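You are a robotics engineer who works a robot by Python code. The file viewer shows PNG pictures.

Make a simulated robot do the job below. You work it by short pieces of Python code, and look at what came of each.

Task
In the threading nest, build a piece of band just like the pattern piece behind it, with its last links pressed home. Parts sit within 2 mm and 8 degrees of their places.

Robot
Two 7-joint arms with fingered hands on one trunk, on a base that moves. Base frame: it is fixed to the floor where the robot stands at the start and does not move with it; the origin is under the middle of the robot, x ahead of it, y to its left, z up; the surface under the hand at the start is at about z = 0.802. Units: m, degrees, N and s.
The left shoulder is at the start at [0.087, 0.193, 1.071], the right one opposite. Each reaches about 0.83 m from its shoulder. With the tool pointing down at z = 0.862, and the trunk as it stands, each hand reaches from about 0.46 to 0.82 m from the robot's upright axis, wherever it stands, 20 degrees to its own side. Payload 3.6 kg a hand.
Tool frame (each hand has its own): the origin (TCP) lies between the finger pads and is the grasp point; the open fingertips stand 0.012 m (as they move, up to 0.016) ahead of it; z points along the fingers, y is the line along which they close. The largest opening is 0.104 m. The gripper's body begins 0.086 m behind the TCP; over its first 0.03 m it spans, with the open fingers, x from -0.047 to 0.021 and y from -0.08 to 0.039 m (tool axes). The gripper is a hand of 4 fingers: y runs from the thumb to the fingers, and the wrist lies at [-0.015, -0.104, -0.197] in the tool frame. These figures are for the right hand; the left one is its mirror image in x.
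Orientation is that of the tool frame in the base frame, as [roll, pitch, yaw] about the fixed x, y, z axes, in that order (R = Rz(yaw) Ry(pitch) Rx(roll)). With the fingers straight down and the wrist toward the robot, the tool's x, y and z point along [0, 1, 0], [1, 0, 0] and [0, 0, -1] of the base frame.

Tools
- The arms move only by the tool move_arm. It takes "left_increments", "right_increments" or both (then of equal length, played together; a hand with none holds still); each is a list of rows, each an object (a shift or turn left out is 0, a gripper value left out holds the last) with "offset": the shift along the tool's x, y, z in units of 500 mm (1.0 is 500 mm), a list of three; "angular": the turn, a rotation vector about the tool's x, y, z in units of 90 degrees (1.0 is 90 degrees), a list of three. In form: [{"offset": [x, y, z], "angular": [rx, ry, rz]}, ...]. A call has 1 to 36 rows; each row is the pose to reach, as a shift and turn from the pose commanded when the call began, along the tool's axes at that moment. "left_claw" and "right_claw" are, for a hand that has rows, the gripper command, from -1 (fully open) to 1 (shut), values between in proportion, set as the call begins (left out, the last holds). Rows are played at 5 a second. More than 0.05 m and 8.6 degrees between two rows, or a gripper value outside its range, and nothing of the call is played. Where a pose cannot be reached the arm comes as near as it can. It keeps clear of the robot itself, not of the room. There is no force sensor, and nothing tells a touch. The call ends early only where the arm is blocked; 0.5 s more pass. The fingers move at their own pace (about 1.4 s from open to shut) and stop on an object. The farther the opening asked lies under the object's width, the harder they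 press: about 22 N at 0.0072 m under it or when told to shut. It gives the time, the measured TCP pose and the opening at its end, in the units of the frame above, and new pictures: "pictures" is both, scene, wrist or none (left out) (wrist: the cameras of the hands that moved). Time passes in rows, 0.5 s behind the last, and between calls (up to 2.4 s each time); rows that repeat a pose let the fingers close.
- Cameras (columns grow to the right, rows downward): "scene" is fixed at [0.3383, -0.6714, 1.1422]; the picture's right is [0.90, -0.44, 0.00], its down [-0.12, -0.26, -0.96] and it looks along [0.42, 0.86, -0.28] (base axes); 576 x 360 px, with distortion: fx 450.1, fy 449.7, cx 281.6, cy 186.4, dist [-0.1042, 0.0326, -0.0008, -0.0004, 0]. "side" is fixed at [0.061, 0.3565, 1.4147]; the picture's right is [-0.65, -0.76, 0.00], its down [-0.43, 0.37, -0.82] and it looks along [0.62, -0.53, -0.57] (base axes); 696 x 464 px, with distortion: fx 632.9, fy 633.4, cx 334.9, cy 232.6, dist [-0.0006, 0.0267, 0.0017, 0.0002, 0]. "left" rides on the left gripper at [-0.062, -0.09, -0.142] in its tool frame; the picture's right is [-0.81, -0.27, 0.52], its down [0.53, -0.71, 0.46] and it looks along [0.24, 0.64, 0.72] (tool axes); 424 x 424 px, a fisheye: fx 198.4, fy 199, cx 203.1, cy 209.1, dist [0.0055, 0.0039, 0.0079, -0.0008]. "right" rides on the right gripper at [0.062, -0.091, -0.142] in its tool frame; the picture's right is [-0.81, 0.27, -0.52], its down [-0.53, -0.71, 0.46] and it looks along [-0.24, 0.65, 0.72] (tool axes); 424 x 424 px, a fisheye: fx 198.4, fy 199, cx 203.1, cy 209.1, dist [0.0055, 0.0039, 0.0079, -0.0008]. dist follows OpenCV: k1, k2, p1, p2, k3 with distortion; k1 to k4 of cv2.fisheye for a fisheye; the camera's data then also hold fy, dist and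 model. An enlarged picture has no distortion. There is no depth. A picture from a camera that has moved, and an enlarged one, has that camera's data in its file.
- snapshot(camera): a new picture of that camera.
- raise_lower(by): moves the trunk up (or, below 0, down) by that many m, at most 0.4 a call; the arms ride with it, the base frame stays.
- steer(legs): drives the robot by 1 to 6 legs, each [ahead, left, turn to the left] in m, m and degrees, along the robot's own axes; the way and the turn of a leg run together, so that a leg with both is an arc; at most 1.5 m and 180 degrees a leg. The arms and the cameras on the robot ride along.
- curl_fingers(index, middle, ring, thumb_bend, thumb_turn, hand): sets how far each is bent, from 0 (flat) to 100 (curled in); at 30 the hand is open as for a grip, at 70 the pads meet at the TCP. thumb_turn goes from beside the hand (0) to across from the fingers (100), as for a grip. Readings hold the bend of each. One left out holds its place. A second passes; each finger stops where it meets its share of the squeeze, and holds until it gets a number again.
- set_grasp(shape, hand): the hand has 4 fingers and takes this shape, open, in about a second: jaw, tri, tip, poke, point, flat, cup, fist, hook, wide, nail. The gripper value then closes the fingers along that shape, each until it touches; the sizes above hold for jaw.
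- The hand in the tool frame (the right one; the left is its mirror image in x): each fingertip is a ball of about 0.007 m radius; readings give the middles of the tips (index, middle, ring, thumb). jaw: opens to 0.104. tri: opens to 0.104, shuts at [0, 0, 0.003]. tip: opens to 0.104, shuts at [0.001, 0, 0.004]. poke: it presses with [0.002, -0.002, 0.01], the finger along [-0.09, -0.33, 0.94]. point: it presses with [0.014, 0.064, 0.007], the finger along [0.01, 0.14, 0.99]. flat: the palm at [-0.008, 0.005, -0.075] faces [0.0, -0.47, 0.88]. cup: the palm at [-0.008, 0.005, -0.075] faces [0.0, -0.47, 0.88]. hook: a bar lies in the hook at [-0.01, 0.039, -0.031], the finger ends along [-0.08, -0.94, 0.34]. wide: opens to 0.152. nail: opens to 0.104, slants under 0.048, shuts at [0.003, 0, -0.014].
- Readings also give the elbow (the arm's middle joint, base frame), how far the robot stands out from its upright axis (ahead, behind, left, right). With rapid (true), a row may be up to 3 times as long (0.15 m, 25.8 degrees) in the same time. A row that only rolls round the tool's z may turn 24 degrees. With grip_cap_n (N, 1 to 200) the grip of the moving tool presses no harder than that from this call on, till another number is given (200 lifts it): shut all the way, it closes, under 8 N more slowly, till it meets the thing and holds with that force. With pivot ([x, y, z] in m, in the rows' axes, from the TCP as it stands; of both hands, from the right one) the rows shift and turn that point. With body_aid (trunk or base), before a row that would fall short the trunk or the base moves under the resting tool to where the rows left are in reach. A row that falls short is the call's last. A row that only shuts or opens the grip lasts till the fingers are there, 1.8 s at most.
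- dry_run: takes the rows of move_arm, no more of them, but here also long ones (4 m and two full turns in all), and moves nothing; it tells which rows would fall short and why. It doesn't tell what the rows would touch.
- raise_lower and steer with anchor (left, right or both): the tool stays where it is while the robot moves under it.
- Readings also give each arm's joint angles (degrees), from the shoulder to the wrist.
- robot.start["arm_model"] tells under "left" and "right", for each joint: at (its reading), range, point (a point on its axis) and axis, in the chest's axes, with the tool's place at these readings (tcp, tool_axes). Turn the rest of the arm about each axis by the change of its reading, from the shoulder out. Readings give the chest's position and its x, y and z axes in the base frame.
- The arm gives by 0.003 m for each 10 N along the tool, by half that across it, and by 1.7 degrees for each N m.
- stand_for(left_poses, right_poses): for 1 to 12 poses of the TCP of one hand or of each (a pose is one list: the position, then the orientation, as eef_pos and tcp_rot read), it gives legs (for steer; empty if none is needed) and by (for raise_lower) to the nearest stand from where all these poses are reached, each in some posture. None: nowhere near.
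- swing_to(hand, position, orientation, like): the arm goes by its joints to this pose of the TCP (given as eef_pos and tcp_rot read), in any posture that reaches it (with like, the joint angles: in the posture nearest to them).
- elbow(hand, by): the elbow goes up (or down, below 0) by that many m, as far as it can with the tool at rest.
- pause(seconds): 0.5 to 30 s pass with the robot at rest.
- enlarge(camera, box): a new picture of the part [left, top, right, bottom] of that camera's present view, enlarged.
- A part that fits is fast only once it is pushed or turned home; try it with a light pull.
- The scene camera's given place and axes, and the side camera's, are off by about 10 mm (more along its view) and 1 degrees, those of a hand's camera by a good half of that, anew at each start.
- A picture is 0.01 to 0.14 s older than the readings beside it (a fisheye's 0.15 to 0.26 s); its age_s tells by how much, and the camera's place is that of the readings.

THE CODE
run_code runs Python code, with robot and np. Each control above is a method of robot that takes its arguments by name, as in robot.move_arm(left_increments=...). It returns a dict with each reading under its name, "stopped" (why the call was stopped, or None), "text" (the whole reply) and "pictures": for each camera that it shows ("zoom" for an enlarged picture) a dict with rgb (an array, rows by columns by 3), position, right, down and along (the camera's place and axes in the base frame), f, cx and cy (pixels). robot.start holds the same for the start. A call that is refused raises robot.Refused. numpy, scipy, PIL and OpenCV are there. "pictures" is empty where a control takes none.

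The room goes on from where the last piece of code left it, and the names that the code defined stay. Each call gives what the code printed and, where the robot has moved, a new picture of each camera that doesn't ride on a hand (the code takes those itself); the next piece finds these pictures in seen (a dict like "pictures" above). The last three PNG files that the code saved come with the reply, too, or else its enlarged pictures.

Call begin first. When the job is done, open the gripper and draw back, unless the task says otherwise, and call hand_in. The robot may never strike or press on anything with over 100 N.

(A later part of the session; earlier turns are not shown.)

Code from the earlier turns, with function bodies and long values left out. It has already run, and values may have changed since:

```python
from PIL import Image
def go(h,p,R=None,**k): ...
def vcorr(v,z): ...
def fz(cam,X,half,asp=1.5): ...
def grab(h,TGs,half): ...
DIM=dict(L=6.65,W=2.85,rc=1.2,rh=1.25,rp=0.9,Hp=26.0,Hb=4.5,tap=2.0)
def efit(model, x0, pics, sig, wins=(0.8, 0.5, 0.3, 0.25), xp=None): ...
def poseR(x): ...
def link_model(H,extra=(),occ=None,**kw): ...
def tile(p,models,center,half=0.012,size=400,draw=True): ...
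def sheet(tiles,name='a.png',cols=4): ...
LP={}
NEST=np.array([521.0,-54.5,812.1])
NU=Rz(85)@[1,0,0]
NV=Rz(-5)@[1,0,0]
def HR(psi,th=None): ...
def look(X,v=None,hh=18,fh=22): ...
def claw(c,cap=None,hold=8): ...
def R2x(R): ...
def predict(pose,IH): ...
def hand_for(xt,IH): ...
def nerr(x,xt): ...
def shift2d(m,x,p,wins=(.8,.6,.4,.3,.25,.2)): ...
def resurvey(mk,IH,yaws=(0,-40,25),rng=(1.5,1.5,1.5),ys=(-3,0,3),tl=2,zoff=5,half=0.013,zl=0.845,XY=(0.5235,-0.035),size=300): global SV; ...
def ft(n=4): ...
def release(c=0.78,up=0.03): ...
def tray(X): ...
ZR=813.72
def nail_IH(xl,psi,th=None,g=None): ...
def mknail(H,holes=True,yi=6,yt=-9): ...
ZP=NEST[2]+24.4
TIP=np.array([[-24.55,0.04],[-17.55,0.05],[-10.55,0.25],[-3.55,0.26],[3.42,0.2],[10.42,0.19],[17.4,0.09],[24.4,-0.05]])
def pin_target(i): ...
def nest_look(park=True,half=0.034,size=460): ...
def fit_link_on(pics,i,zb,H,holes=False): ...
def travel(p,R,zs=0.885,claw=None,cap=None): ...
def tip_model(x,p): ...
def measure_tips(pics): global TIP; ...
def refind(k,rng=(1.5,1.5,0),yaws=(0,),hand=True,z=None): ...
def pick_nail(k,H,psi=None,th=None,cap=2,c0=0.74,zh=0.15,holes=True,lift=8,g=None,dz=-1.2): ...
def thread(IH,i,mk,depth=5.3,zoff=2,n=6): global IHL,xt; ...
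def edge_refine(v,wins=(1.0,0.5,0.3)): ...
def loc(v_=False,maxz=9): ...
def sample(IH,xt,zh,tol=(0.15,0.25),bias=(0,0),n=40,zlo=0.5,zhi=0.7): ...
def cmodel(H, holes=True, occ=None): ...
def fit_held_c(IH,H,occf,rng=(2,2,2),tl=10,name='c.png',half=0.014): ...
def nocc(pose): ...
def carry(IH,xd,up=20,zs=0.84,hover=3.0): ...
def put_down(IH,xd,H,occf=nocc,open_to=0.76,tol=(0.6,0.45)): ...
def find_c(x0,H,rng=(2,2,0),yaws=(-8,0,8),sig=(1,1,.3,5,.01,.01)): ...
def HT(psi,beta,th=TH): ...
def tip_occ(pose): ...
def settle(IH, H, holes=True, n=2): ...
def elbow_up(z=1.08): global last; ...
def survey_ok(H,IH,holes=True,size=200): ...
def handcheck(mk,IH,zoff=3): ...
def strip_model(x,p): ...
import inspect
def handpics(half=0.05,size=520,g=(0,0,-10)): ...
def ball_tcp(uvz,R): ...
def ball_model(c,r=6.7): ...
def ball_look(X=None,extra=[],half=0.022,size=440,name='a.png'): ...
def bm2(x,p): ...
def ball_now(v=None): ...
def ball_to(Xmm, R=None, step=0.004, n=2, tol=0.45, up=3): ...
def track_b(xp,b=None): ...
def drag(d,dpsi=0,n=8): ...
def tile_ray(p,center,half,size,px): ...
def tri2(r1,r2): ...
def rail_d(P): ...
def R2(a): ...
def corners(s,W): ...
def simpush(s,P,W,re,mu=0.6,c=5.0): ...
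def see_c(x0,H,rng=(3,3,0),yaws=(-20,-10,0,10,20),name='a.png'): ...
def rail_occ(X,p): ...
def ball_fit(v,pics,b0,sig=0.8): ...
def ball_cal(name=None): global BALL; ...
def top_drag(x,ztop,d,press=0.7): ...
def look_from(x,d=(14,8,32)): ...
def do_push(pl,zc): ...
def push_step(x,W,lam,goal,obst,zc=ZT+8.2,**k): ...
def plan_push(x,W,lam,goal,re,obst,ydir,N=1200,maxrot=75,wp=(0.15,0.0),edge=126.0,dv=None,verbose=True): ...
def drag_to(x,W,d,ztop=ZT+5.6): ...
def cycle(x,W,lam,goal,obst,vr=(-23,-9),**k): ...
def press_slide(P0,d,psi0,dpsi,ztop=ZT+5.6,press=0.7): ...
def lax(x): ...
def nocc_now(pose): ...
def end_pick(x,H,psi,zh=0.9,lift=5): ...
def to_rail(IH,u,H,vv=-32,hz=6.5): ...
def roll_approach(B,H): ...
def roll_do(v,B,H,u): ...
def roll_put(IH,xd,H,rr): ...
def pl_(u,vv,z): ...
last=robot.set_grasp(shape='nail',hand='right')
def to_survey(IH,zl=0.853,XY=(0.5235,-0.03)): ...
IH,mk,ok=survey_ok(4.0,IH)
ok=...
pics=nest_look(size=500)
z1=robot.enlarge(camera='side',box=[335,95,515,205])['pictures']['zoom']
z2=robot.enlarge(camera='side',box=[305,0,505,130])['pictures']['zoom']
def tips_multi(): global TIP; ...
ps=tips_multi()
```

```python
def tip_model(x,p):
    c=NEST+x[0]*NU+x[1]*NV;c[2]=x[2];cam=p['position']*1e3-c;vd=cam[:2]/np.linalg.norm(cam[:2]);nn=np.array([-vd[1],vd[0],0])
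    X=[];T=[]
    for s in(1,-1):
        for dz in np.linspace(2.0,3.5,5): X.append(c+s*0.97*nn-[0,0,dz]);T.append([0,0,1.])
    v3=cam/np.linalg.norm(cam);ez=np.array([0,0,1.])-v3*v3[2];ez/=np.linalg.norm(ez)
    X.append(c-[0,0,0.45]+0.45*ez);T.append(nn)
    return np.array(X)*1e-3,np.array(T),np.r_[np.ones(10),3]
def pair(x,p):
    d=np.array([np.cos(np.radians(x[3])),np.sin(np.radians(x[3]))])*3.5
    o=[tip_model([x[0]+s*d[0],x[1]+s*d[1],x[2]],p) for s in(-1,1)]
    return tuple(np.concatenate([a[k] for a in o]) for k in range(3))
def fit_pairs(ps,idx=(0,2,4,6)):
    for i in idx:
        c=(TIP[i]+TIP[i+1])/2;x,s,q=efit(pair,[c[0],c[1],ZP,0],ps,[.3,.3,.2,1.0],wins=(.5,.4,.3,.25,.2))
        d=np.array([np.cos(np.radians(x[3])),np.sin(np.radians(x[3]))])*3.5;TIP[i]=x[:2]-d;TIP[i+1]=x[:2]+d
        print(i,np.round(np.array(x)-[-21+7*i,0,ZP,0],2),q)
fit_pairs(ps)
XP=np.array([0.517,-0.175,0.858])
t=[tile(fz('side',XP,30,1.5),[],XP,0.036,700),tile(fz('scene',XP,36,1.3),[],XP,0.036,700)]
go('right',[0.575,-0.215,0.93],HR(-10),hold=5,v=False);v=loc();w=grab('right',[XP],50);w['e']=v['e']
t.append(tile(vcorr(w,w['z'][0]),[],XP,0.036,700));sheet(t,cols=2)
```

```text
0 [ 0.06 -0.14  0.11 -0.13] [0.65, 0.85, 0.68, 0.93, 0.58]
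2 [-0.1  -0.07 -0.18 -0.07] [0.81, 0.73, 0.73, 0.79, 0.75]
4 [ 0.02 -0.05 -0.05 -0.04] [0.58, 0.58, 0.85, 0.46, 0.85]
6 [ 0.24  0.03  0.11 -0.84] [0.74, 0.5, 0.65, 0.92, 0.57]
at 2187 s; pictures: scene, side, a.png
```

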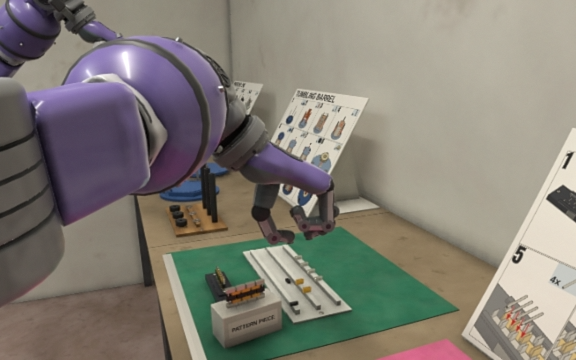

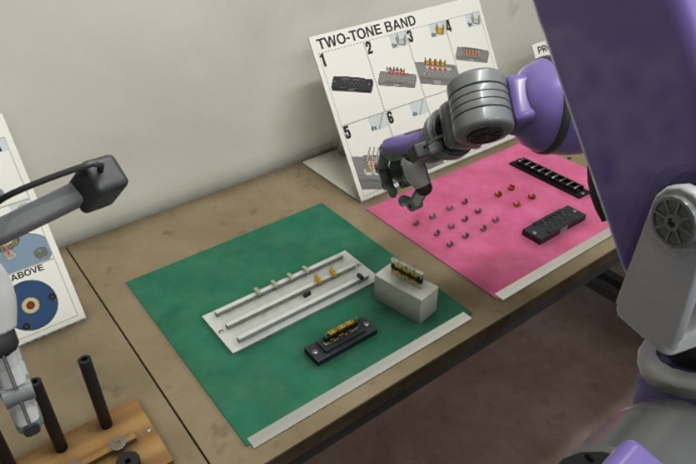

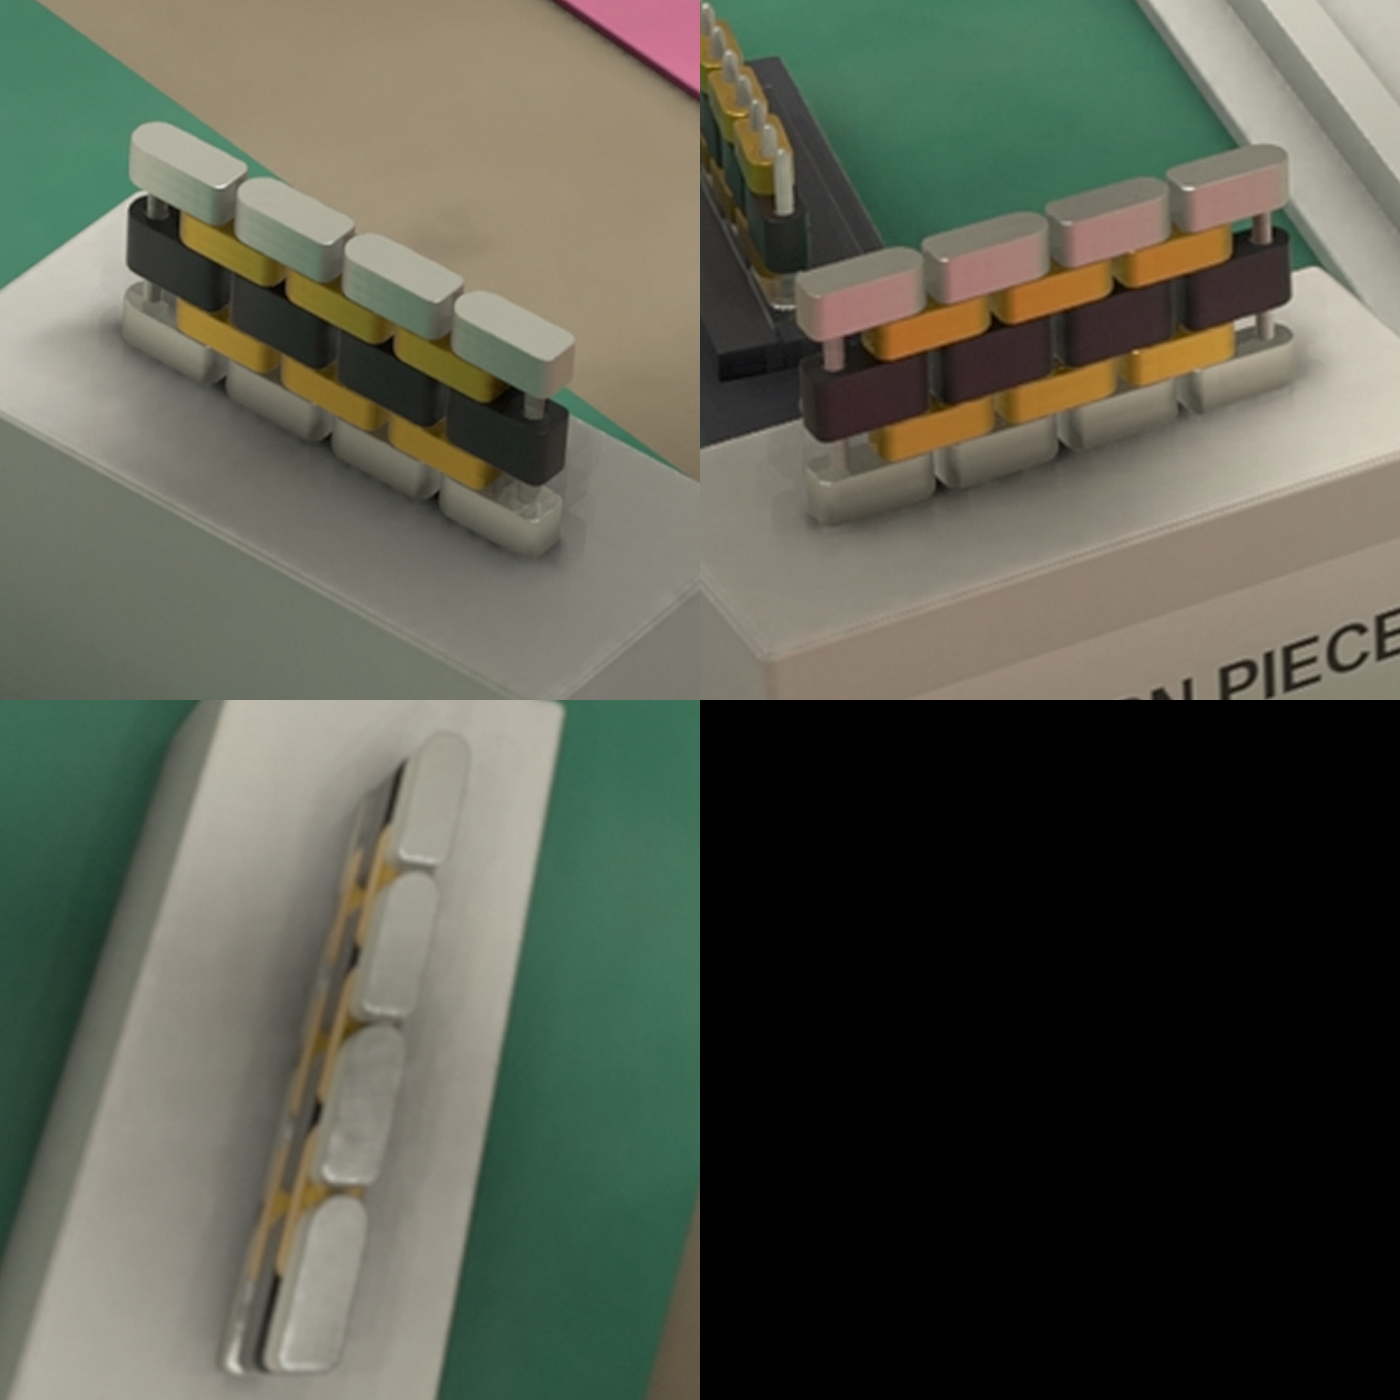

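```python
go('right',[0.645,-0.09,0.885],HR(45),hold=5,v=False);elbow_up()
T=[]
for k in ('c4','c3','c2','c1'):
    xx,tl=refind(k,rng=(0.8,0.8,0));LP[k]=np.r_[xx[:2],ZR,xx[3],0,0];T+=tl[:3]
sheet(T,cols=6,name='b.png') if 'name' in inspect.signature(sheet).parameters else None
xl=LP['c4'].copy();IH=nail_IH(xl,xl[3]+90,5.5)
claw(0.70,2,2);p,R=hand_for(xl,IH);travel(p+[0,0,0.02],R,0.87,claw=0.79);go('right',p+[0,0,0.0065],step=0.005,hold=5,v=False);elbow_up()
v=loc(True);print(ft(2));X=(xl[:3]+[1,12,6])*1e-3
v,pics=look(X,v,hh=40,fh=34);sheet([tile(q,[(link_model(5.0,holes=False),xl)],X,0.032,560) for q in pics])
```

```text
c4 moved [ 0.01  0.04 -0.01  0.61] [0.9, 0.85, 0.65] tray [-41.8  31.8 813.7] -4.6
c3 moved [-0.    0.1   0.01  0.25] [0.83, 0.81, 0.89] tray [-13.9  31.8 813.7] -4.8
c2 moved [0.12 0.03 0.01 0.49] [0.81, 0.79, 0.79] tray [ 14.   31.8 813.7] -5.1
c1 moved [0.12 0.03 0.05 0.52] [0.81, 0.72, 0.66] tray [ 42.7  32.4 813.7] -5.0
w 0.0149 [  3.1  15.1 -12.8   3.3 -16.2 -14.2]
elbow [0.3898, -0.258, 1.0669] None
true-cmd [-0.35 -1.9   0.04] [ 0.08  0.33 -0.11] {'G1': 0.08, 'G2': 0.12, 'kT': 0.09, 'kF': 0.19, 'sTR': 0.17, 'sNL': 0.01, 'sNR': 0.23} 233 [0.02 0.04 0.08] 6
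[[3.3, 13.4, -13.5], [3.4, -14.4, -15.6]]
at 2196 s; pictures: scene, side, b.png, a.png
```

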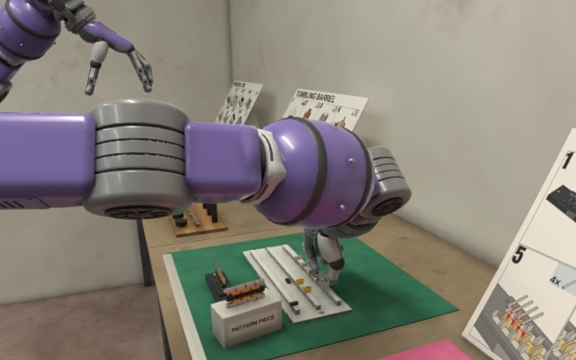

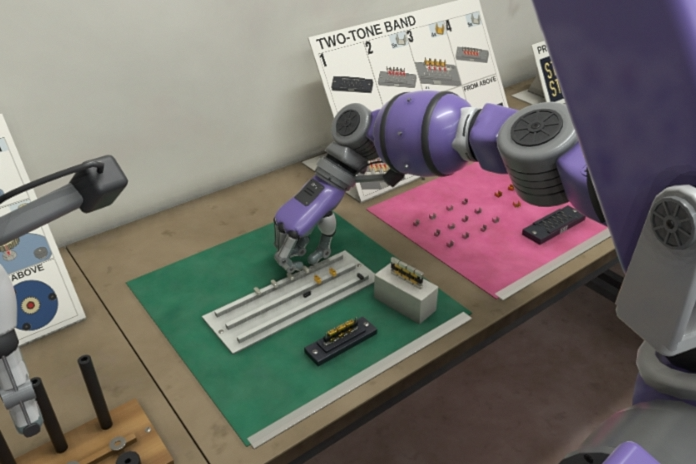

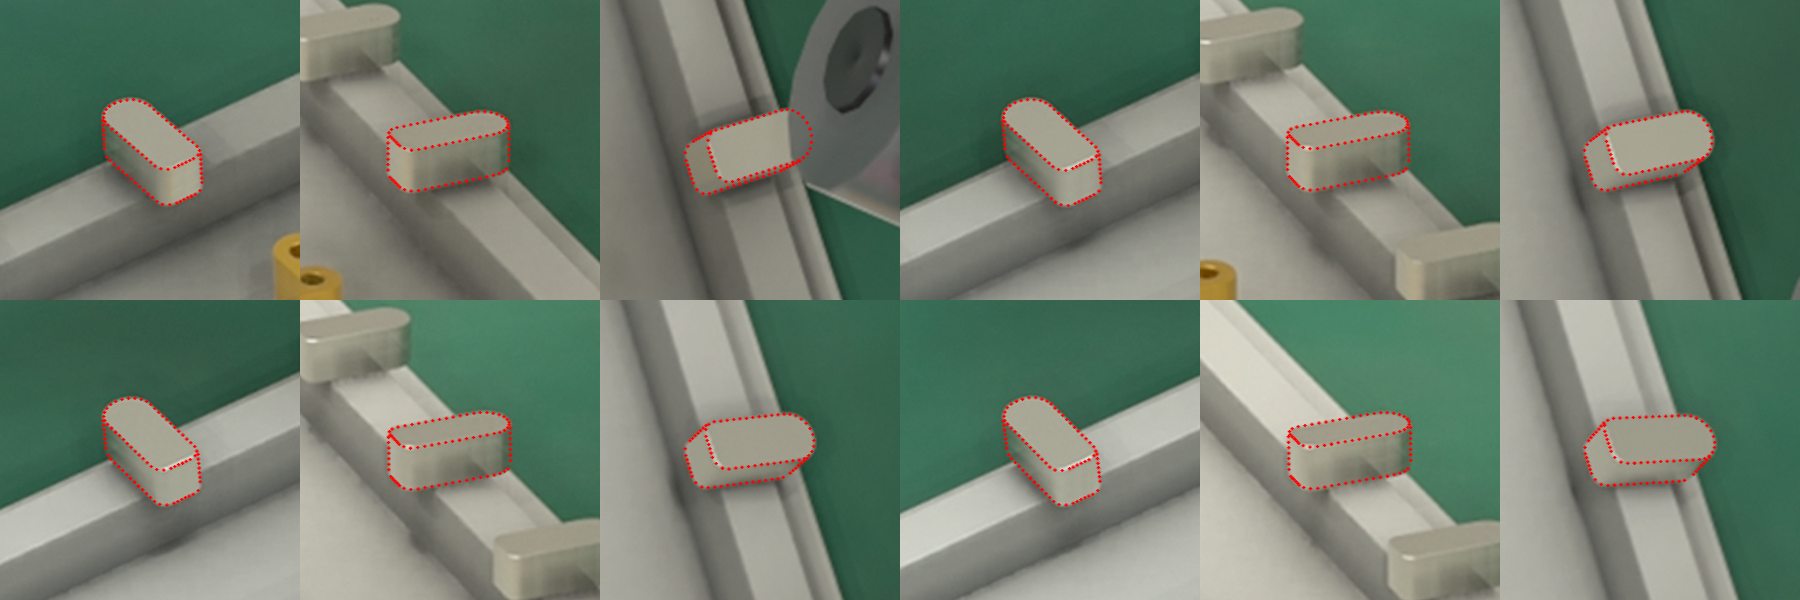

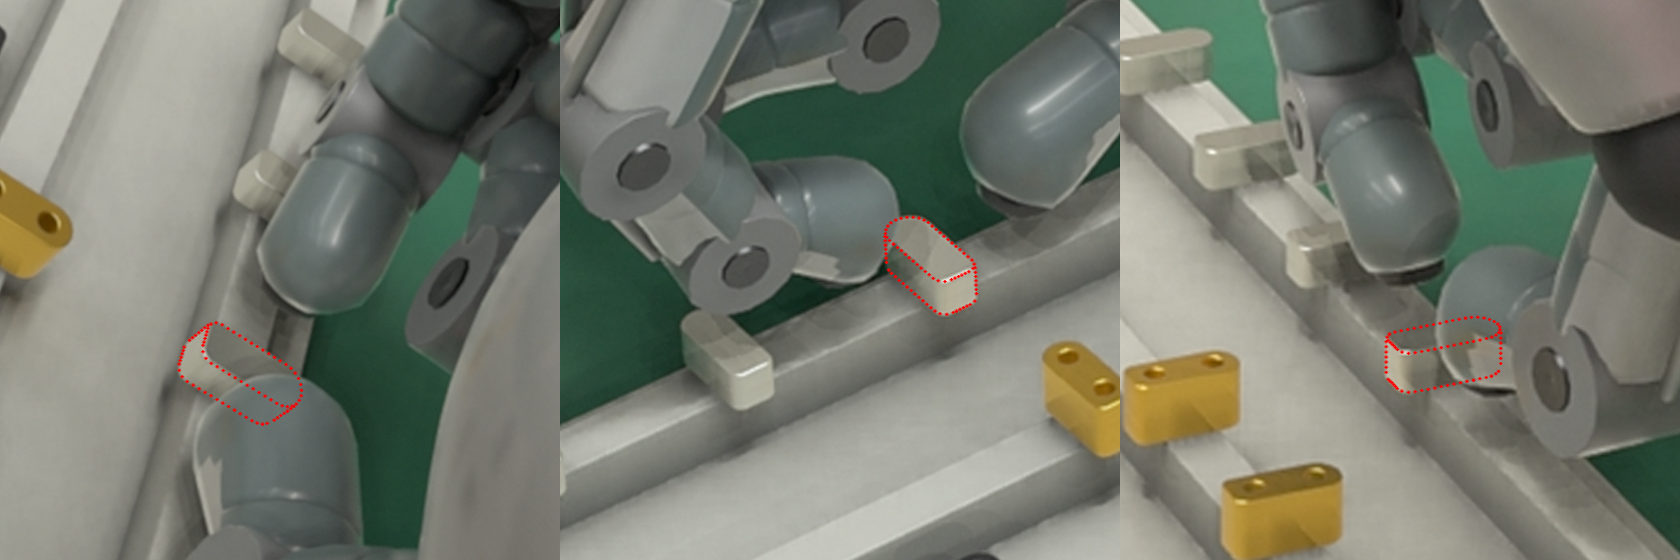

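```python
X3,e=tri2(tile_ray(pics[1],X,0.032,560,(185,265)),tile_ray(pics[2],X,0.032,560,(174,128)))
hz=predict((v['p'],v['R']),IH)[2]-ZR
print(np.round(tray(X3),1),e,'hover',hz,'knuckle bottom at zh=0.8:',X3[2]-6.5-hz+0.8,'cap top',ZR+5)
if X3[2]-6.5-hz+0.8>ZR+5+0.8:
    IH,q=pick_nail('c4',5.0,th=5.5,c0=0.79,zh=0.8,holes=False,dz=-0.5)
    if IH is not None: IH,q,d=settle(IH,5.0,False)
```

```text
[-13.9  25.7 833.1] 0.5991641107867913 hover 6.559131966466907 knuckle bottom at zh=0.8: 820.8366867465227 cap top 818.72
w 0.0145 [  3.7  14.6 -13.5   3.7 -14.8 -14.6]
  hover after 3 tries: -0.19,0.44,0.2 sd 0.09
w 0.0014 [  4.3   5.9 -12.9   1.5 -11.4 -14.6]
held: change [ 0.1 -1.9 -1.5  2.5 -3.6  3.1] [0.87, 0.67, 0.73] [[4.3, 5.9, -12.9], [1.5, -11.4, -14.6]] 7
held: change [ 0.1  0.1  0.2 -0.3 -3.9  0.9] [0.78, 0.83, 0.83] [[4.3, 5.9, -12.9], [1.5, -11.4, -14.6]] 7
in hand [ 2.86 -2.16 -3.31] [177.1   7.6 178.2] last change 0.22
at 2216 s; pictures: scene, side, c.png
```

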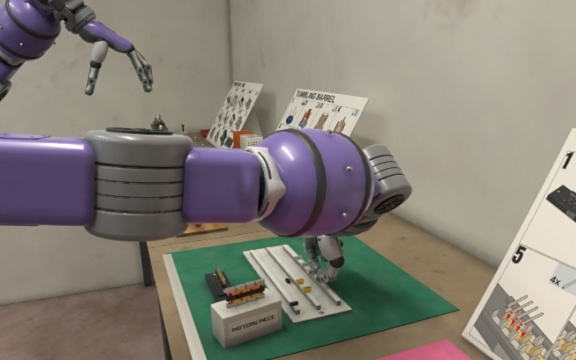

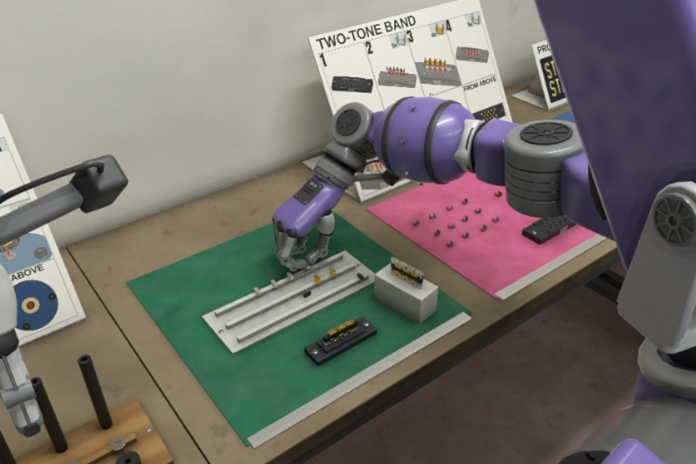

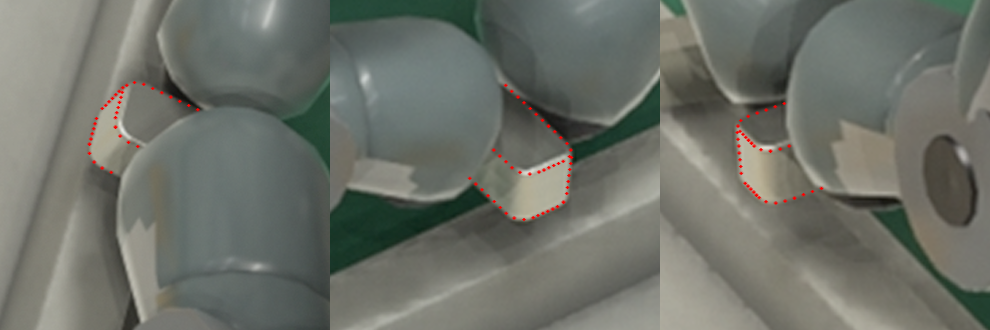

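```python
IH,q,d=settle(IH,5.0,False,n=1);IH,q,d=settle(IH,5.0,False,n=1)
```

```text
held: change [-0.  -0.3  0.2 -2.4 -1.4 -0.2] [0.83, 0.85, 0.81] [[4.3, 5.9, -12.9], [1.5, -11.4, -14.6]] 5
in hand [ 2.85 -2.42 -3.54] [179.4   9.2 178. ] last change 0.34
held: change [ 0.1  0.1  0.2  1.4 -4.5 -2.1] [0.74, 0.71, 0.72] [[4.3, 5.9, -12.9], [1.5, -11.4, -14.6]] 6
in hand [ 2.77 -2.26 -3.68] [177.5  13.5 175.8] last change 0.23
at 2222 s; pictures: scene, side, c.png
```

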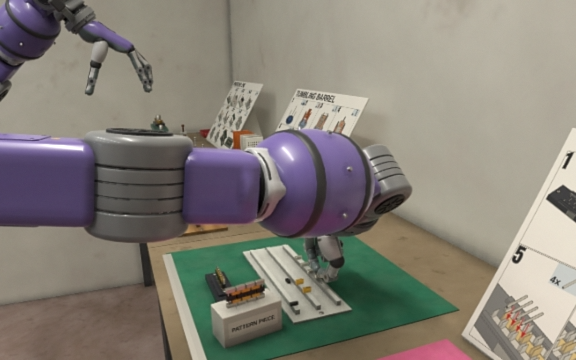

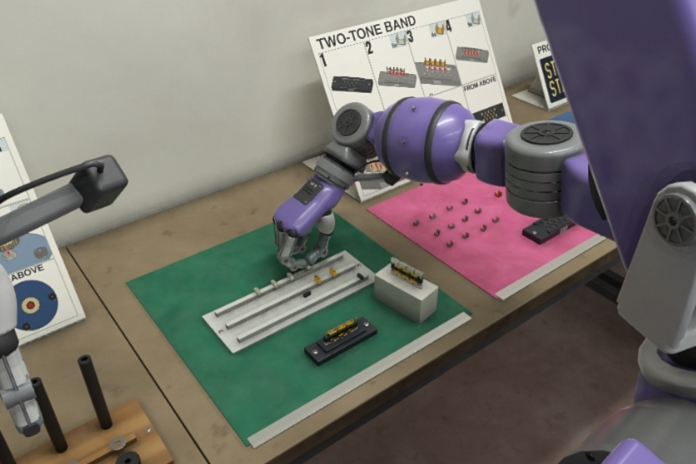

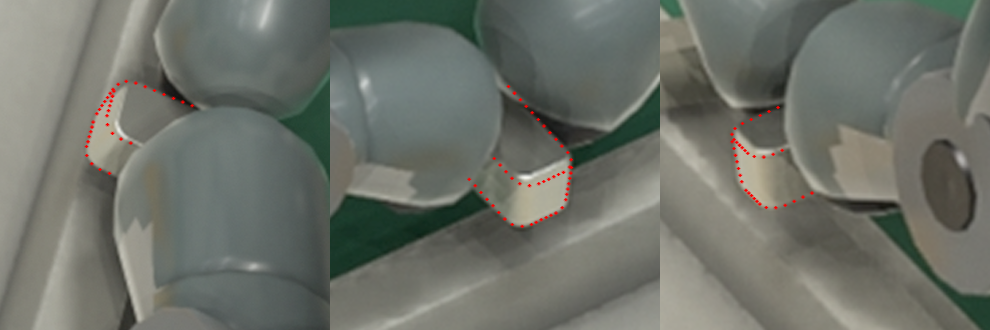

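```python
print(DIM)
IH=(np.array([2.86,-2.2,-3.3]),poseR([0,0,0,177.5,4,178]))
f=np.array(last['right_fingertips'])*1e3;mk=mknail(5.0,False,f[0,1],f[3,1])
to_survey(IH);elbow_up()
IH=resurvey(mk,IH,yaws=(45,22,-25,0),rng=(1.2,1.2,1.2),ys=(-3,0,3),tl=4,zl=0.850,XY=(0.5235,-0.03),zoff=2.5,half=0.011,size=330)
print(np.round(IH[0],2),np.round(R2x(IH[1]),1))
```

```text
{'L': 6.6, 'W': 2.8, 'rc': 1.6, 'rh': 1.17, 'rp': 0.97, 'Hp': 24.4, 'Hb': 4.5, 'tap': 2.0}
few landmarks -25 {'G1': 0.14, 'kF': 0.16, 'sTL': 0.02, 'sNL': 0.07}
few landmarks 0 {'sTL': 0.02, 'sNL': 0.06}
 change [ 0.02 -0.62 -0.63  2.33 -8.36  0.39] [0.93, 0.76, 0.72, 0.65, 0.68, 0.66, 0.45, 0.39, 0.5]
 change [ 0.03 -0.61 -0.63  2.34 -8.42  0.53] [0.93, 0.79, 0.7, 0.67, 0.66, 0.66, 0.47, 0.39, 0.46]
 change [ 0.02 -0.62 -0.63  2.31 -8.37  0.45] [0.93, 0.77, 0.7, 0.65, 0.66, 0.66, 0.45, 0.39, 0.49]
 per view [[0.08, -0.07], [0.04, -0.05], [-0.04, -0.04], [-0.01, -0.02], [-0.06, -0.12], [-0.08, 0.14], [-0.04, 0.27], [-0.11, 0.19], [0.05, 0.2]]
[ 2.32 -2.58 -2.72] [174.8  12.3 178.2]
at 2238 s; pictures: scene, side, a.png
```

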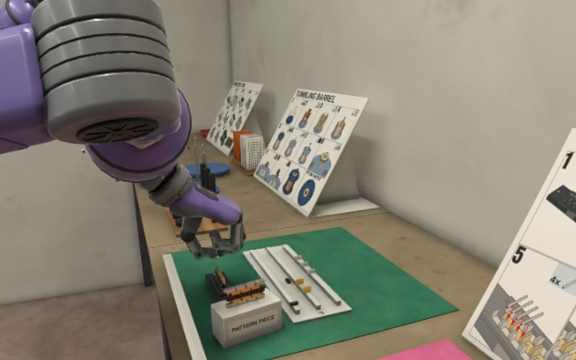

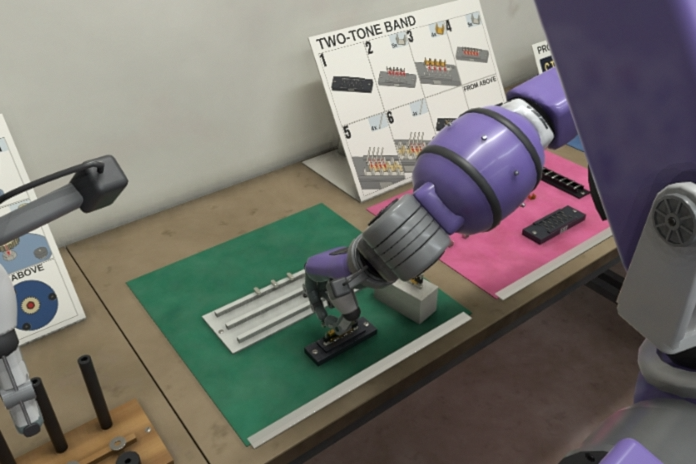

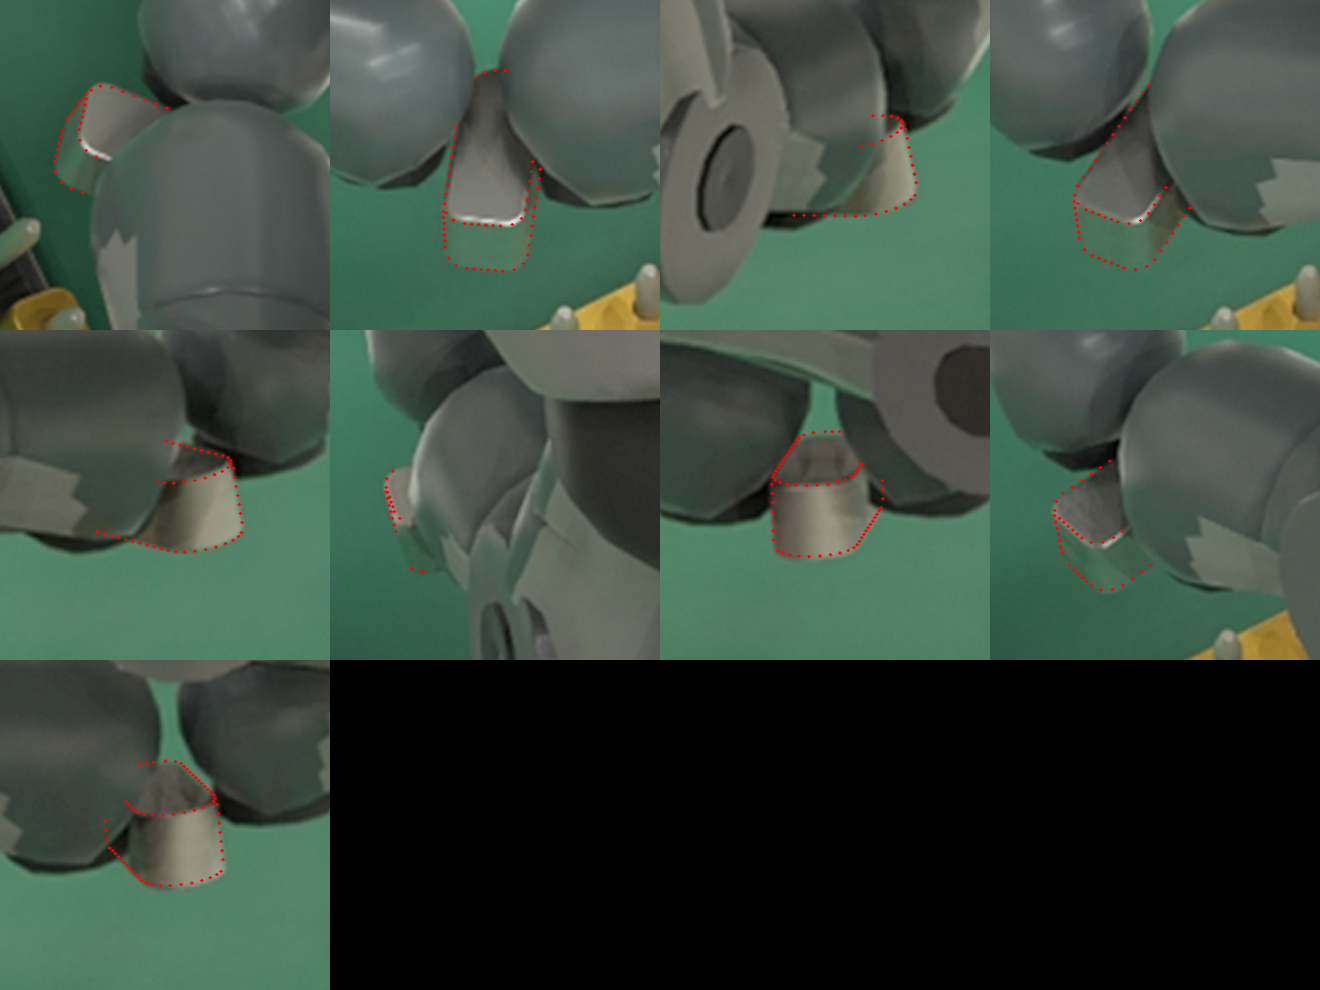

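```python
ok=thread(IH,0,mk,depth=3.0,zoff=2.5);print(ok)
```

```text
hover after 5 tries: -0.03,0.02,-0.4 sd 0.14
by hand [-0.03  0.02  1.43 -0.21 -0.01  0.03] seen [-0.09  0.07  1.25 -0.47 -1.55 -0.35] [0.95, 0.92, 0.54]
  down -0.13,0.00,0.3 | -0.11,-0.02,-0.9 | -0.22,0.48,-2.3
by hand [-0.22  0.48 -2.3  -0.47 -1.55 -0.34] seen [-0.29  0.48 -2.31 -1.84 -2.23 -0.66] [0.92, 0.9, 0.46]
by hand [-0.23  0.49 -3.86 -0.5  -1.51 -0.31] seen [-0.29  0.38 -3.79 -2.32 -1.37 -1.83] [0.8, 0.91, 0.5]
True
at 2257 s; pictures: scene, side, a.png
```

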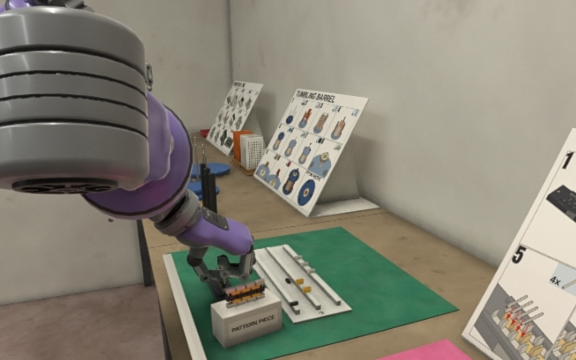

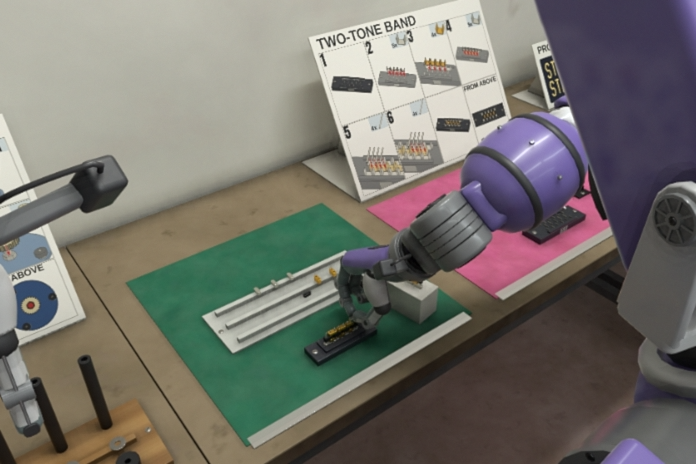

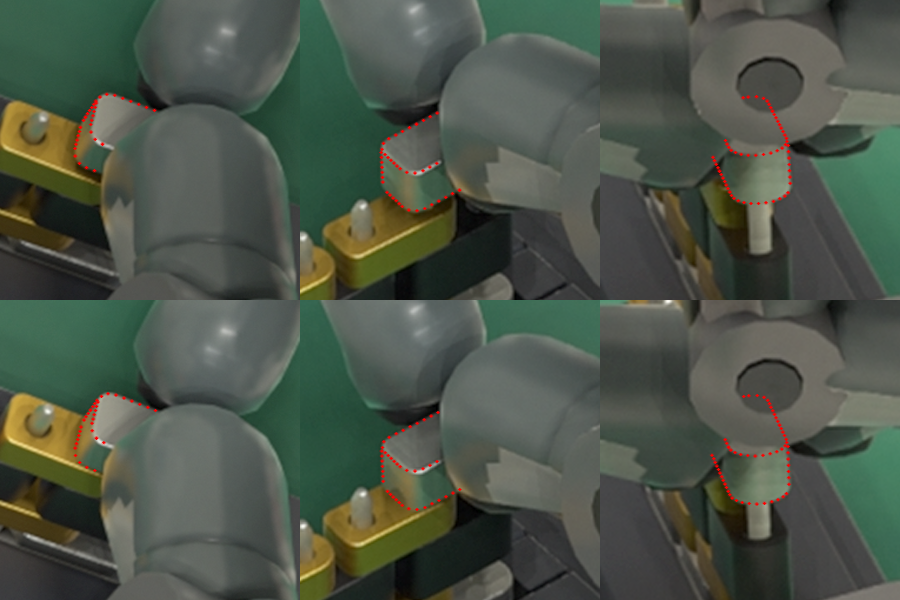

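```python
release(0.8,0.03); pics=nest_look(size=400);elbow_up()
def cap_fit(pics,i,z0=832.6):
    x0=pin_target(i);x0[2]=z0;m=link_model(5.0,holes=False)
    x,s,q=efit(m,x0,pics,[.3,.3,1,1,2,2],wins=(.8,.6,.4,.3,.25));print('cap',i,'z %.2f'%x[2],np.round(nerr(x,x0),2),q);return x,m
x,m=cap_fit(pics,0);X=(x[:3]+[0,3,0])*1e-3
pz=[pics[0],fz('side',X,15,1.5),fz('scene',X,15,1.5)]
sheet([tile(p,[],X,0.014,480) for p in pz]+[tile(p,[(m,x)],X,0.014,480) for p in pz],cols=3)
```

```text
w 0.0061 [  2.8  11.2 -12.9   1.5 -11.4 -14.6]
w 0.0089 [  3.2  11.7 -12.8   2.3 -12.4 -15. ]
cap 0 z 832.39 [-0.13  0.18 -0.21  1.53  1.12 -0.06] [0.62, 0.82, 0.79]
at 2263 s; pictures: scene, side, a.png
```

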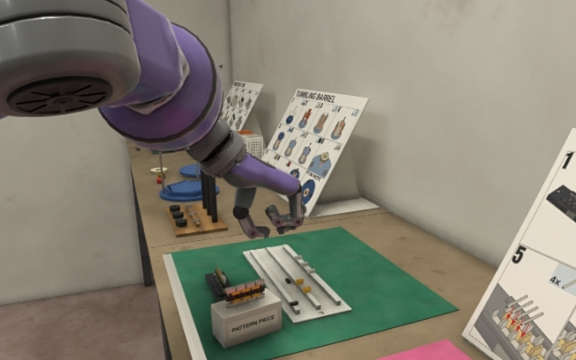

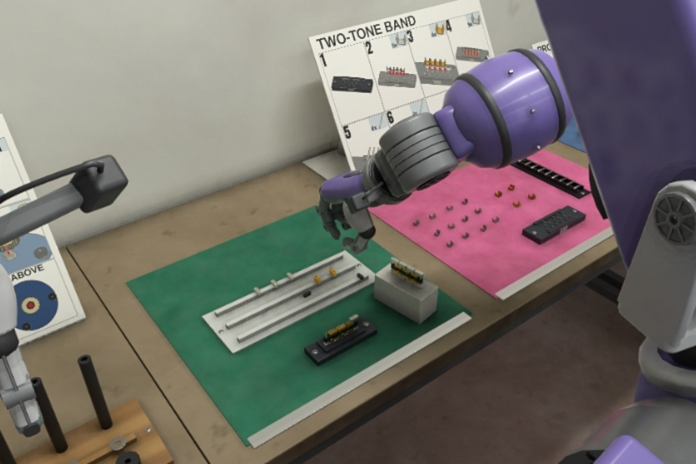

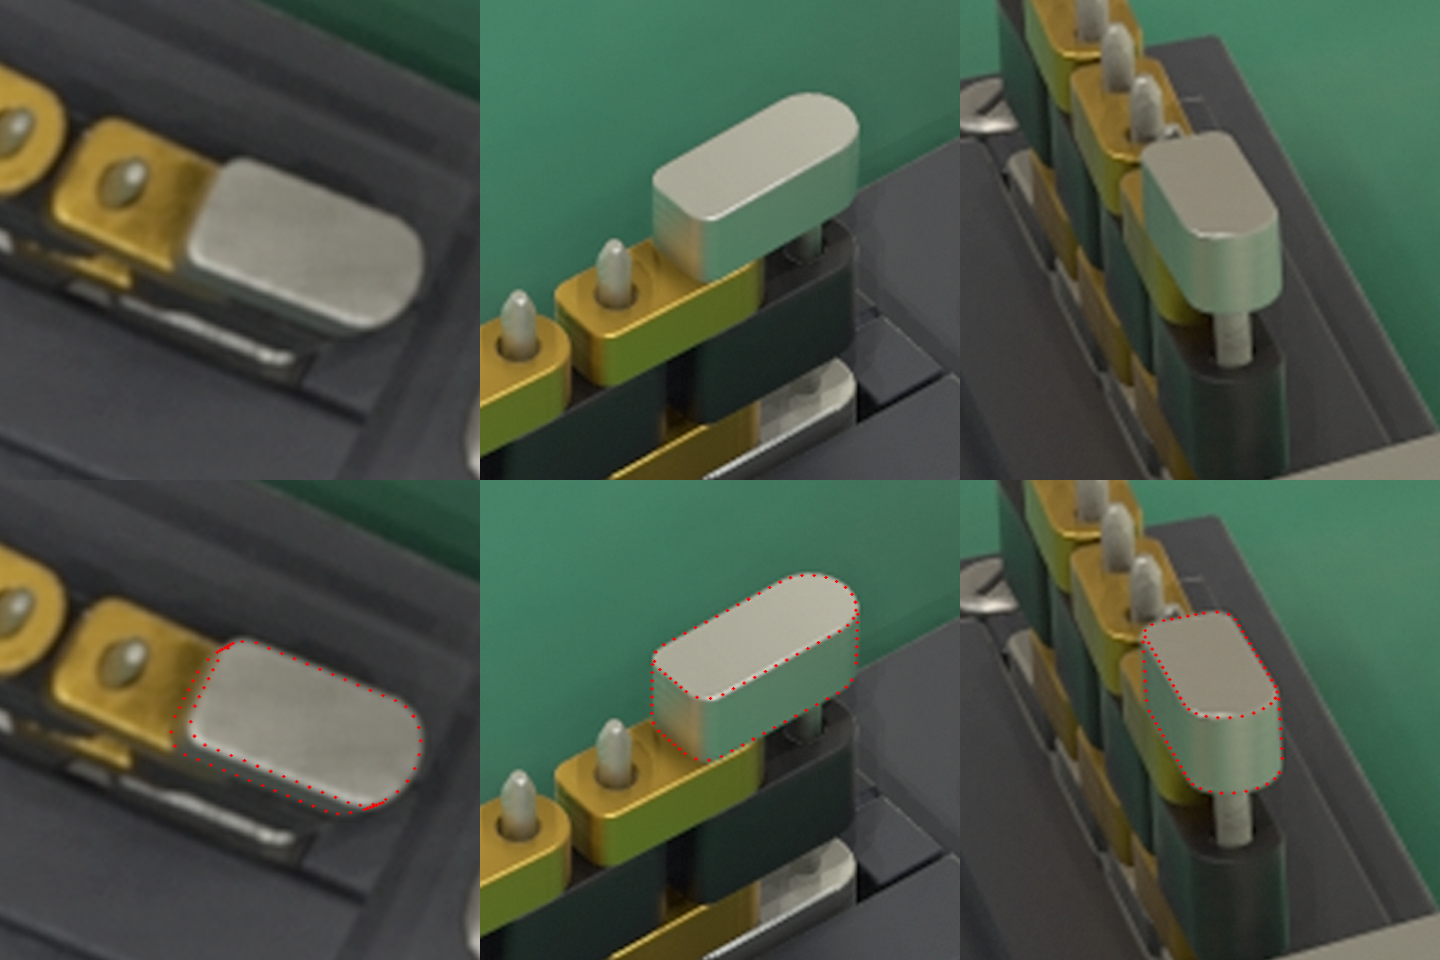

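```python
def cap_pick(k,th=5.0):
    xl=LP[k];go('right',[0.645,xl[1]*1e-3-0.01,0.885],HR(45),hold=5,v=False)
    xx,tl=refind(k,rng=(0.8,0.8,0));LP[k]=np.r_[xx[:2],ZR,xx[3],0,0]
    IH,q=pick_nail(k,5.0,th=th,c0=0.79,zh=0.3,holes=False,dz=-0.8)
    if IH is not None: IH,q,d=settle(IH,5.0,False,n=1)
    return IH
def cap_survey(IH):
    f=np.array(last['right_fingertips'])*1e3;mk=mknail(5.0,False,f[0,1],f[3,1])
    to_survey(IH);elbow_up()
    IH=resurvey(mk,IH,yaws=(45,22,0),rng=(1.2,1.2,1.2),ys=(-3,0,3),tl=5,zl=0.850,XY=(0.5235,-0.03),zoff=2.5,half=0.011,size=260)
    Image.open('a.png').save('b.png')
    r=[shift2d(SV[2],SV[3],p) for p in SV[1]];pv=np.array([np.abs(a).max() for a,_ in r])
    print(np.round(IH[0],2),np.round(R2x(IH[1]),1))
    return IH,mk,(np.median(pv)<0.25 and pv[-2:].max()<0.45 and np.median([b for _,b in r])>0.5 and abs(R2x(IH[1])[1])<19)
IH=cap_pick('c3')
```

```text
c3 moved [ 0.03 -0.   -0.05  0.02] [0.84, 0.82, 0.8] tray [-13.9  31.8 813.7] -4.8
w 0.0146 [  3.5  14.8 -13.4   1.9 -16.9 -14.7]
  hover after 8 tries: -0.03,0.29,-0.0 sd 0.1
w 0.0015 [  4.2   6.  -13.4   2.3 -10.9 -15.3]
held: change [-0.1 -2.5 -1.5  6.5 -0.8  0.1] [0.8, 0.85, 0.74] [[4.2, 6.0, -13.4], [2.1, -10.5, -14.7]] 5
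held: change [ 0.   0.2 -0.1  0.2  0.8  2.9] [0.95, 0.76, 0.66] [[4.2, 6.0, -13.4], [2.1, -10.5, -14.7]] 5
in hand [ 2.96 -2.75 -3.87] [173.2  -0.7 177.9] last change 0.17
at 2299 s; pictures: scene, side, c.png
```

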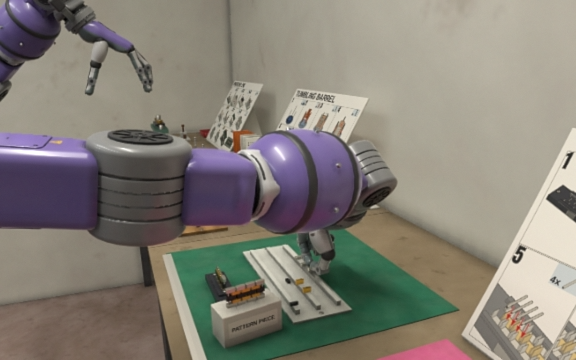

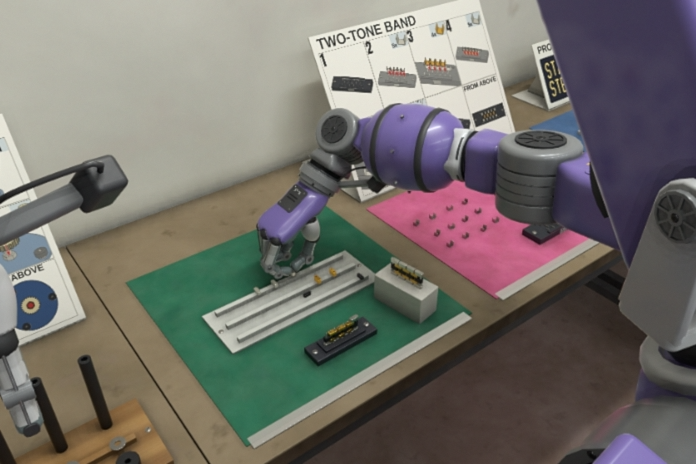

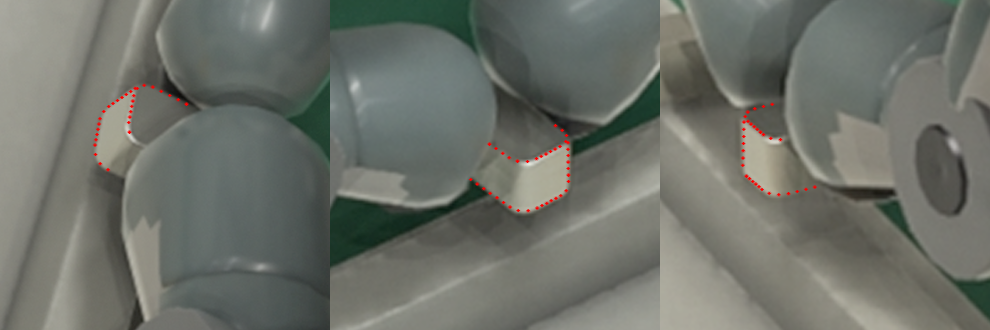

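```python
fit_pairs(pics,(2,4,6))
IH,mk,ok=cap_survey(IH);print(ok)
if ok: ok=thread(IH,2,mk,depth=3.0,zoff=2.5);print(ok)
```

```text
2 [-0.07  0.13 -0.05 -1.14] [0.23, 0.84, 0.56]
4 [-0.15 -0.12  0.    0.19] [0.84, 0.49, 0.74]
6 [ 0.38  0.1  -0.29 -0.85] [0.58, 0.65, 0.73]
few landmarks 0 {'sTL': 0.01, 'sNL': 0.02}
 change [-0.   -0.36  0.02 -0.79 -4.39 -1.7 ] [0.96, 0.78, 0.76, 0.52, 0.78, 0.47, 0.77]
 change [-0.01 -0.36  0.02 -0.77 -4.4  -1.94] [0.96, 0.78, 0.77, 0.54, 0.74, 0.47, 0.77]
 change [-0.03 -0.35  0.03 -0.65 -4.11 -2.07] [0.94, 0.77, 0.75, 0.54, 0.76, 0.46, 0.77]
 per view [[0.05, -0.08], [0.02, -0.02], [-0.06, -0.06], [0.08, -0.1], [0.0, 0.06], [-0.1, 0.07], [0.0, 0.03]]
[ 2.66 -2.95 -3.89] [173.8   3.7 176.2]
True
  hover after 8 tries: -0.16,0.03,-0.2 sd 0.15
by hand [-0.16  0.03  1.56 -0.18  0.12 -0.13] seen [-0.13  0.13  1.53 -0.57 -0.53 -0.22] [0.99, 0.93, 0.66]
  down -0.09,0.17,0.5 | 0.03,0.14,-0.9 | 0.01,0.18,-2.1
by hand [ 0.01  0.18 -2.06 -0.58 -0.56 -0.18] seen [-0.03  0.14 -1.93 -0.69 -0.97  0.14] [0.98, 0.98, 0.56]
by hand [-0.05  0.17 -3.44 -0.56 -0.52 -0.18] seen [-0.16  0.17 -3.35 -1.46 -1.6   1.11] [1.0, 0.95, 0.46]
True
at 2338 s; pictures: scene, side, b.png, a.png
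```

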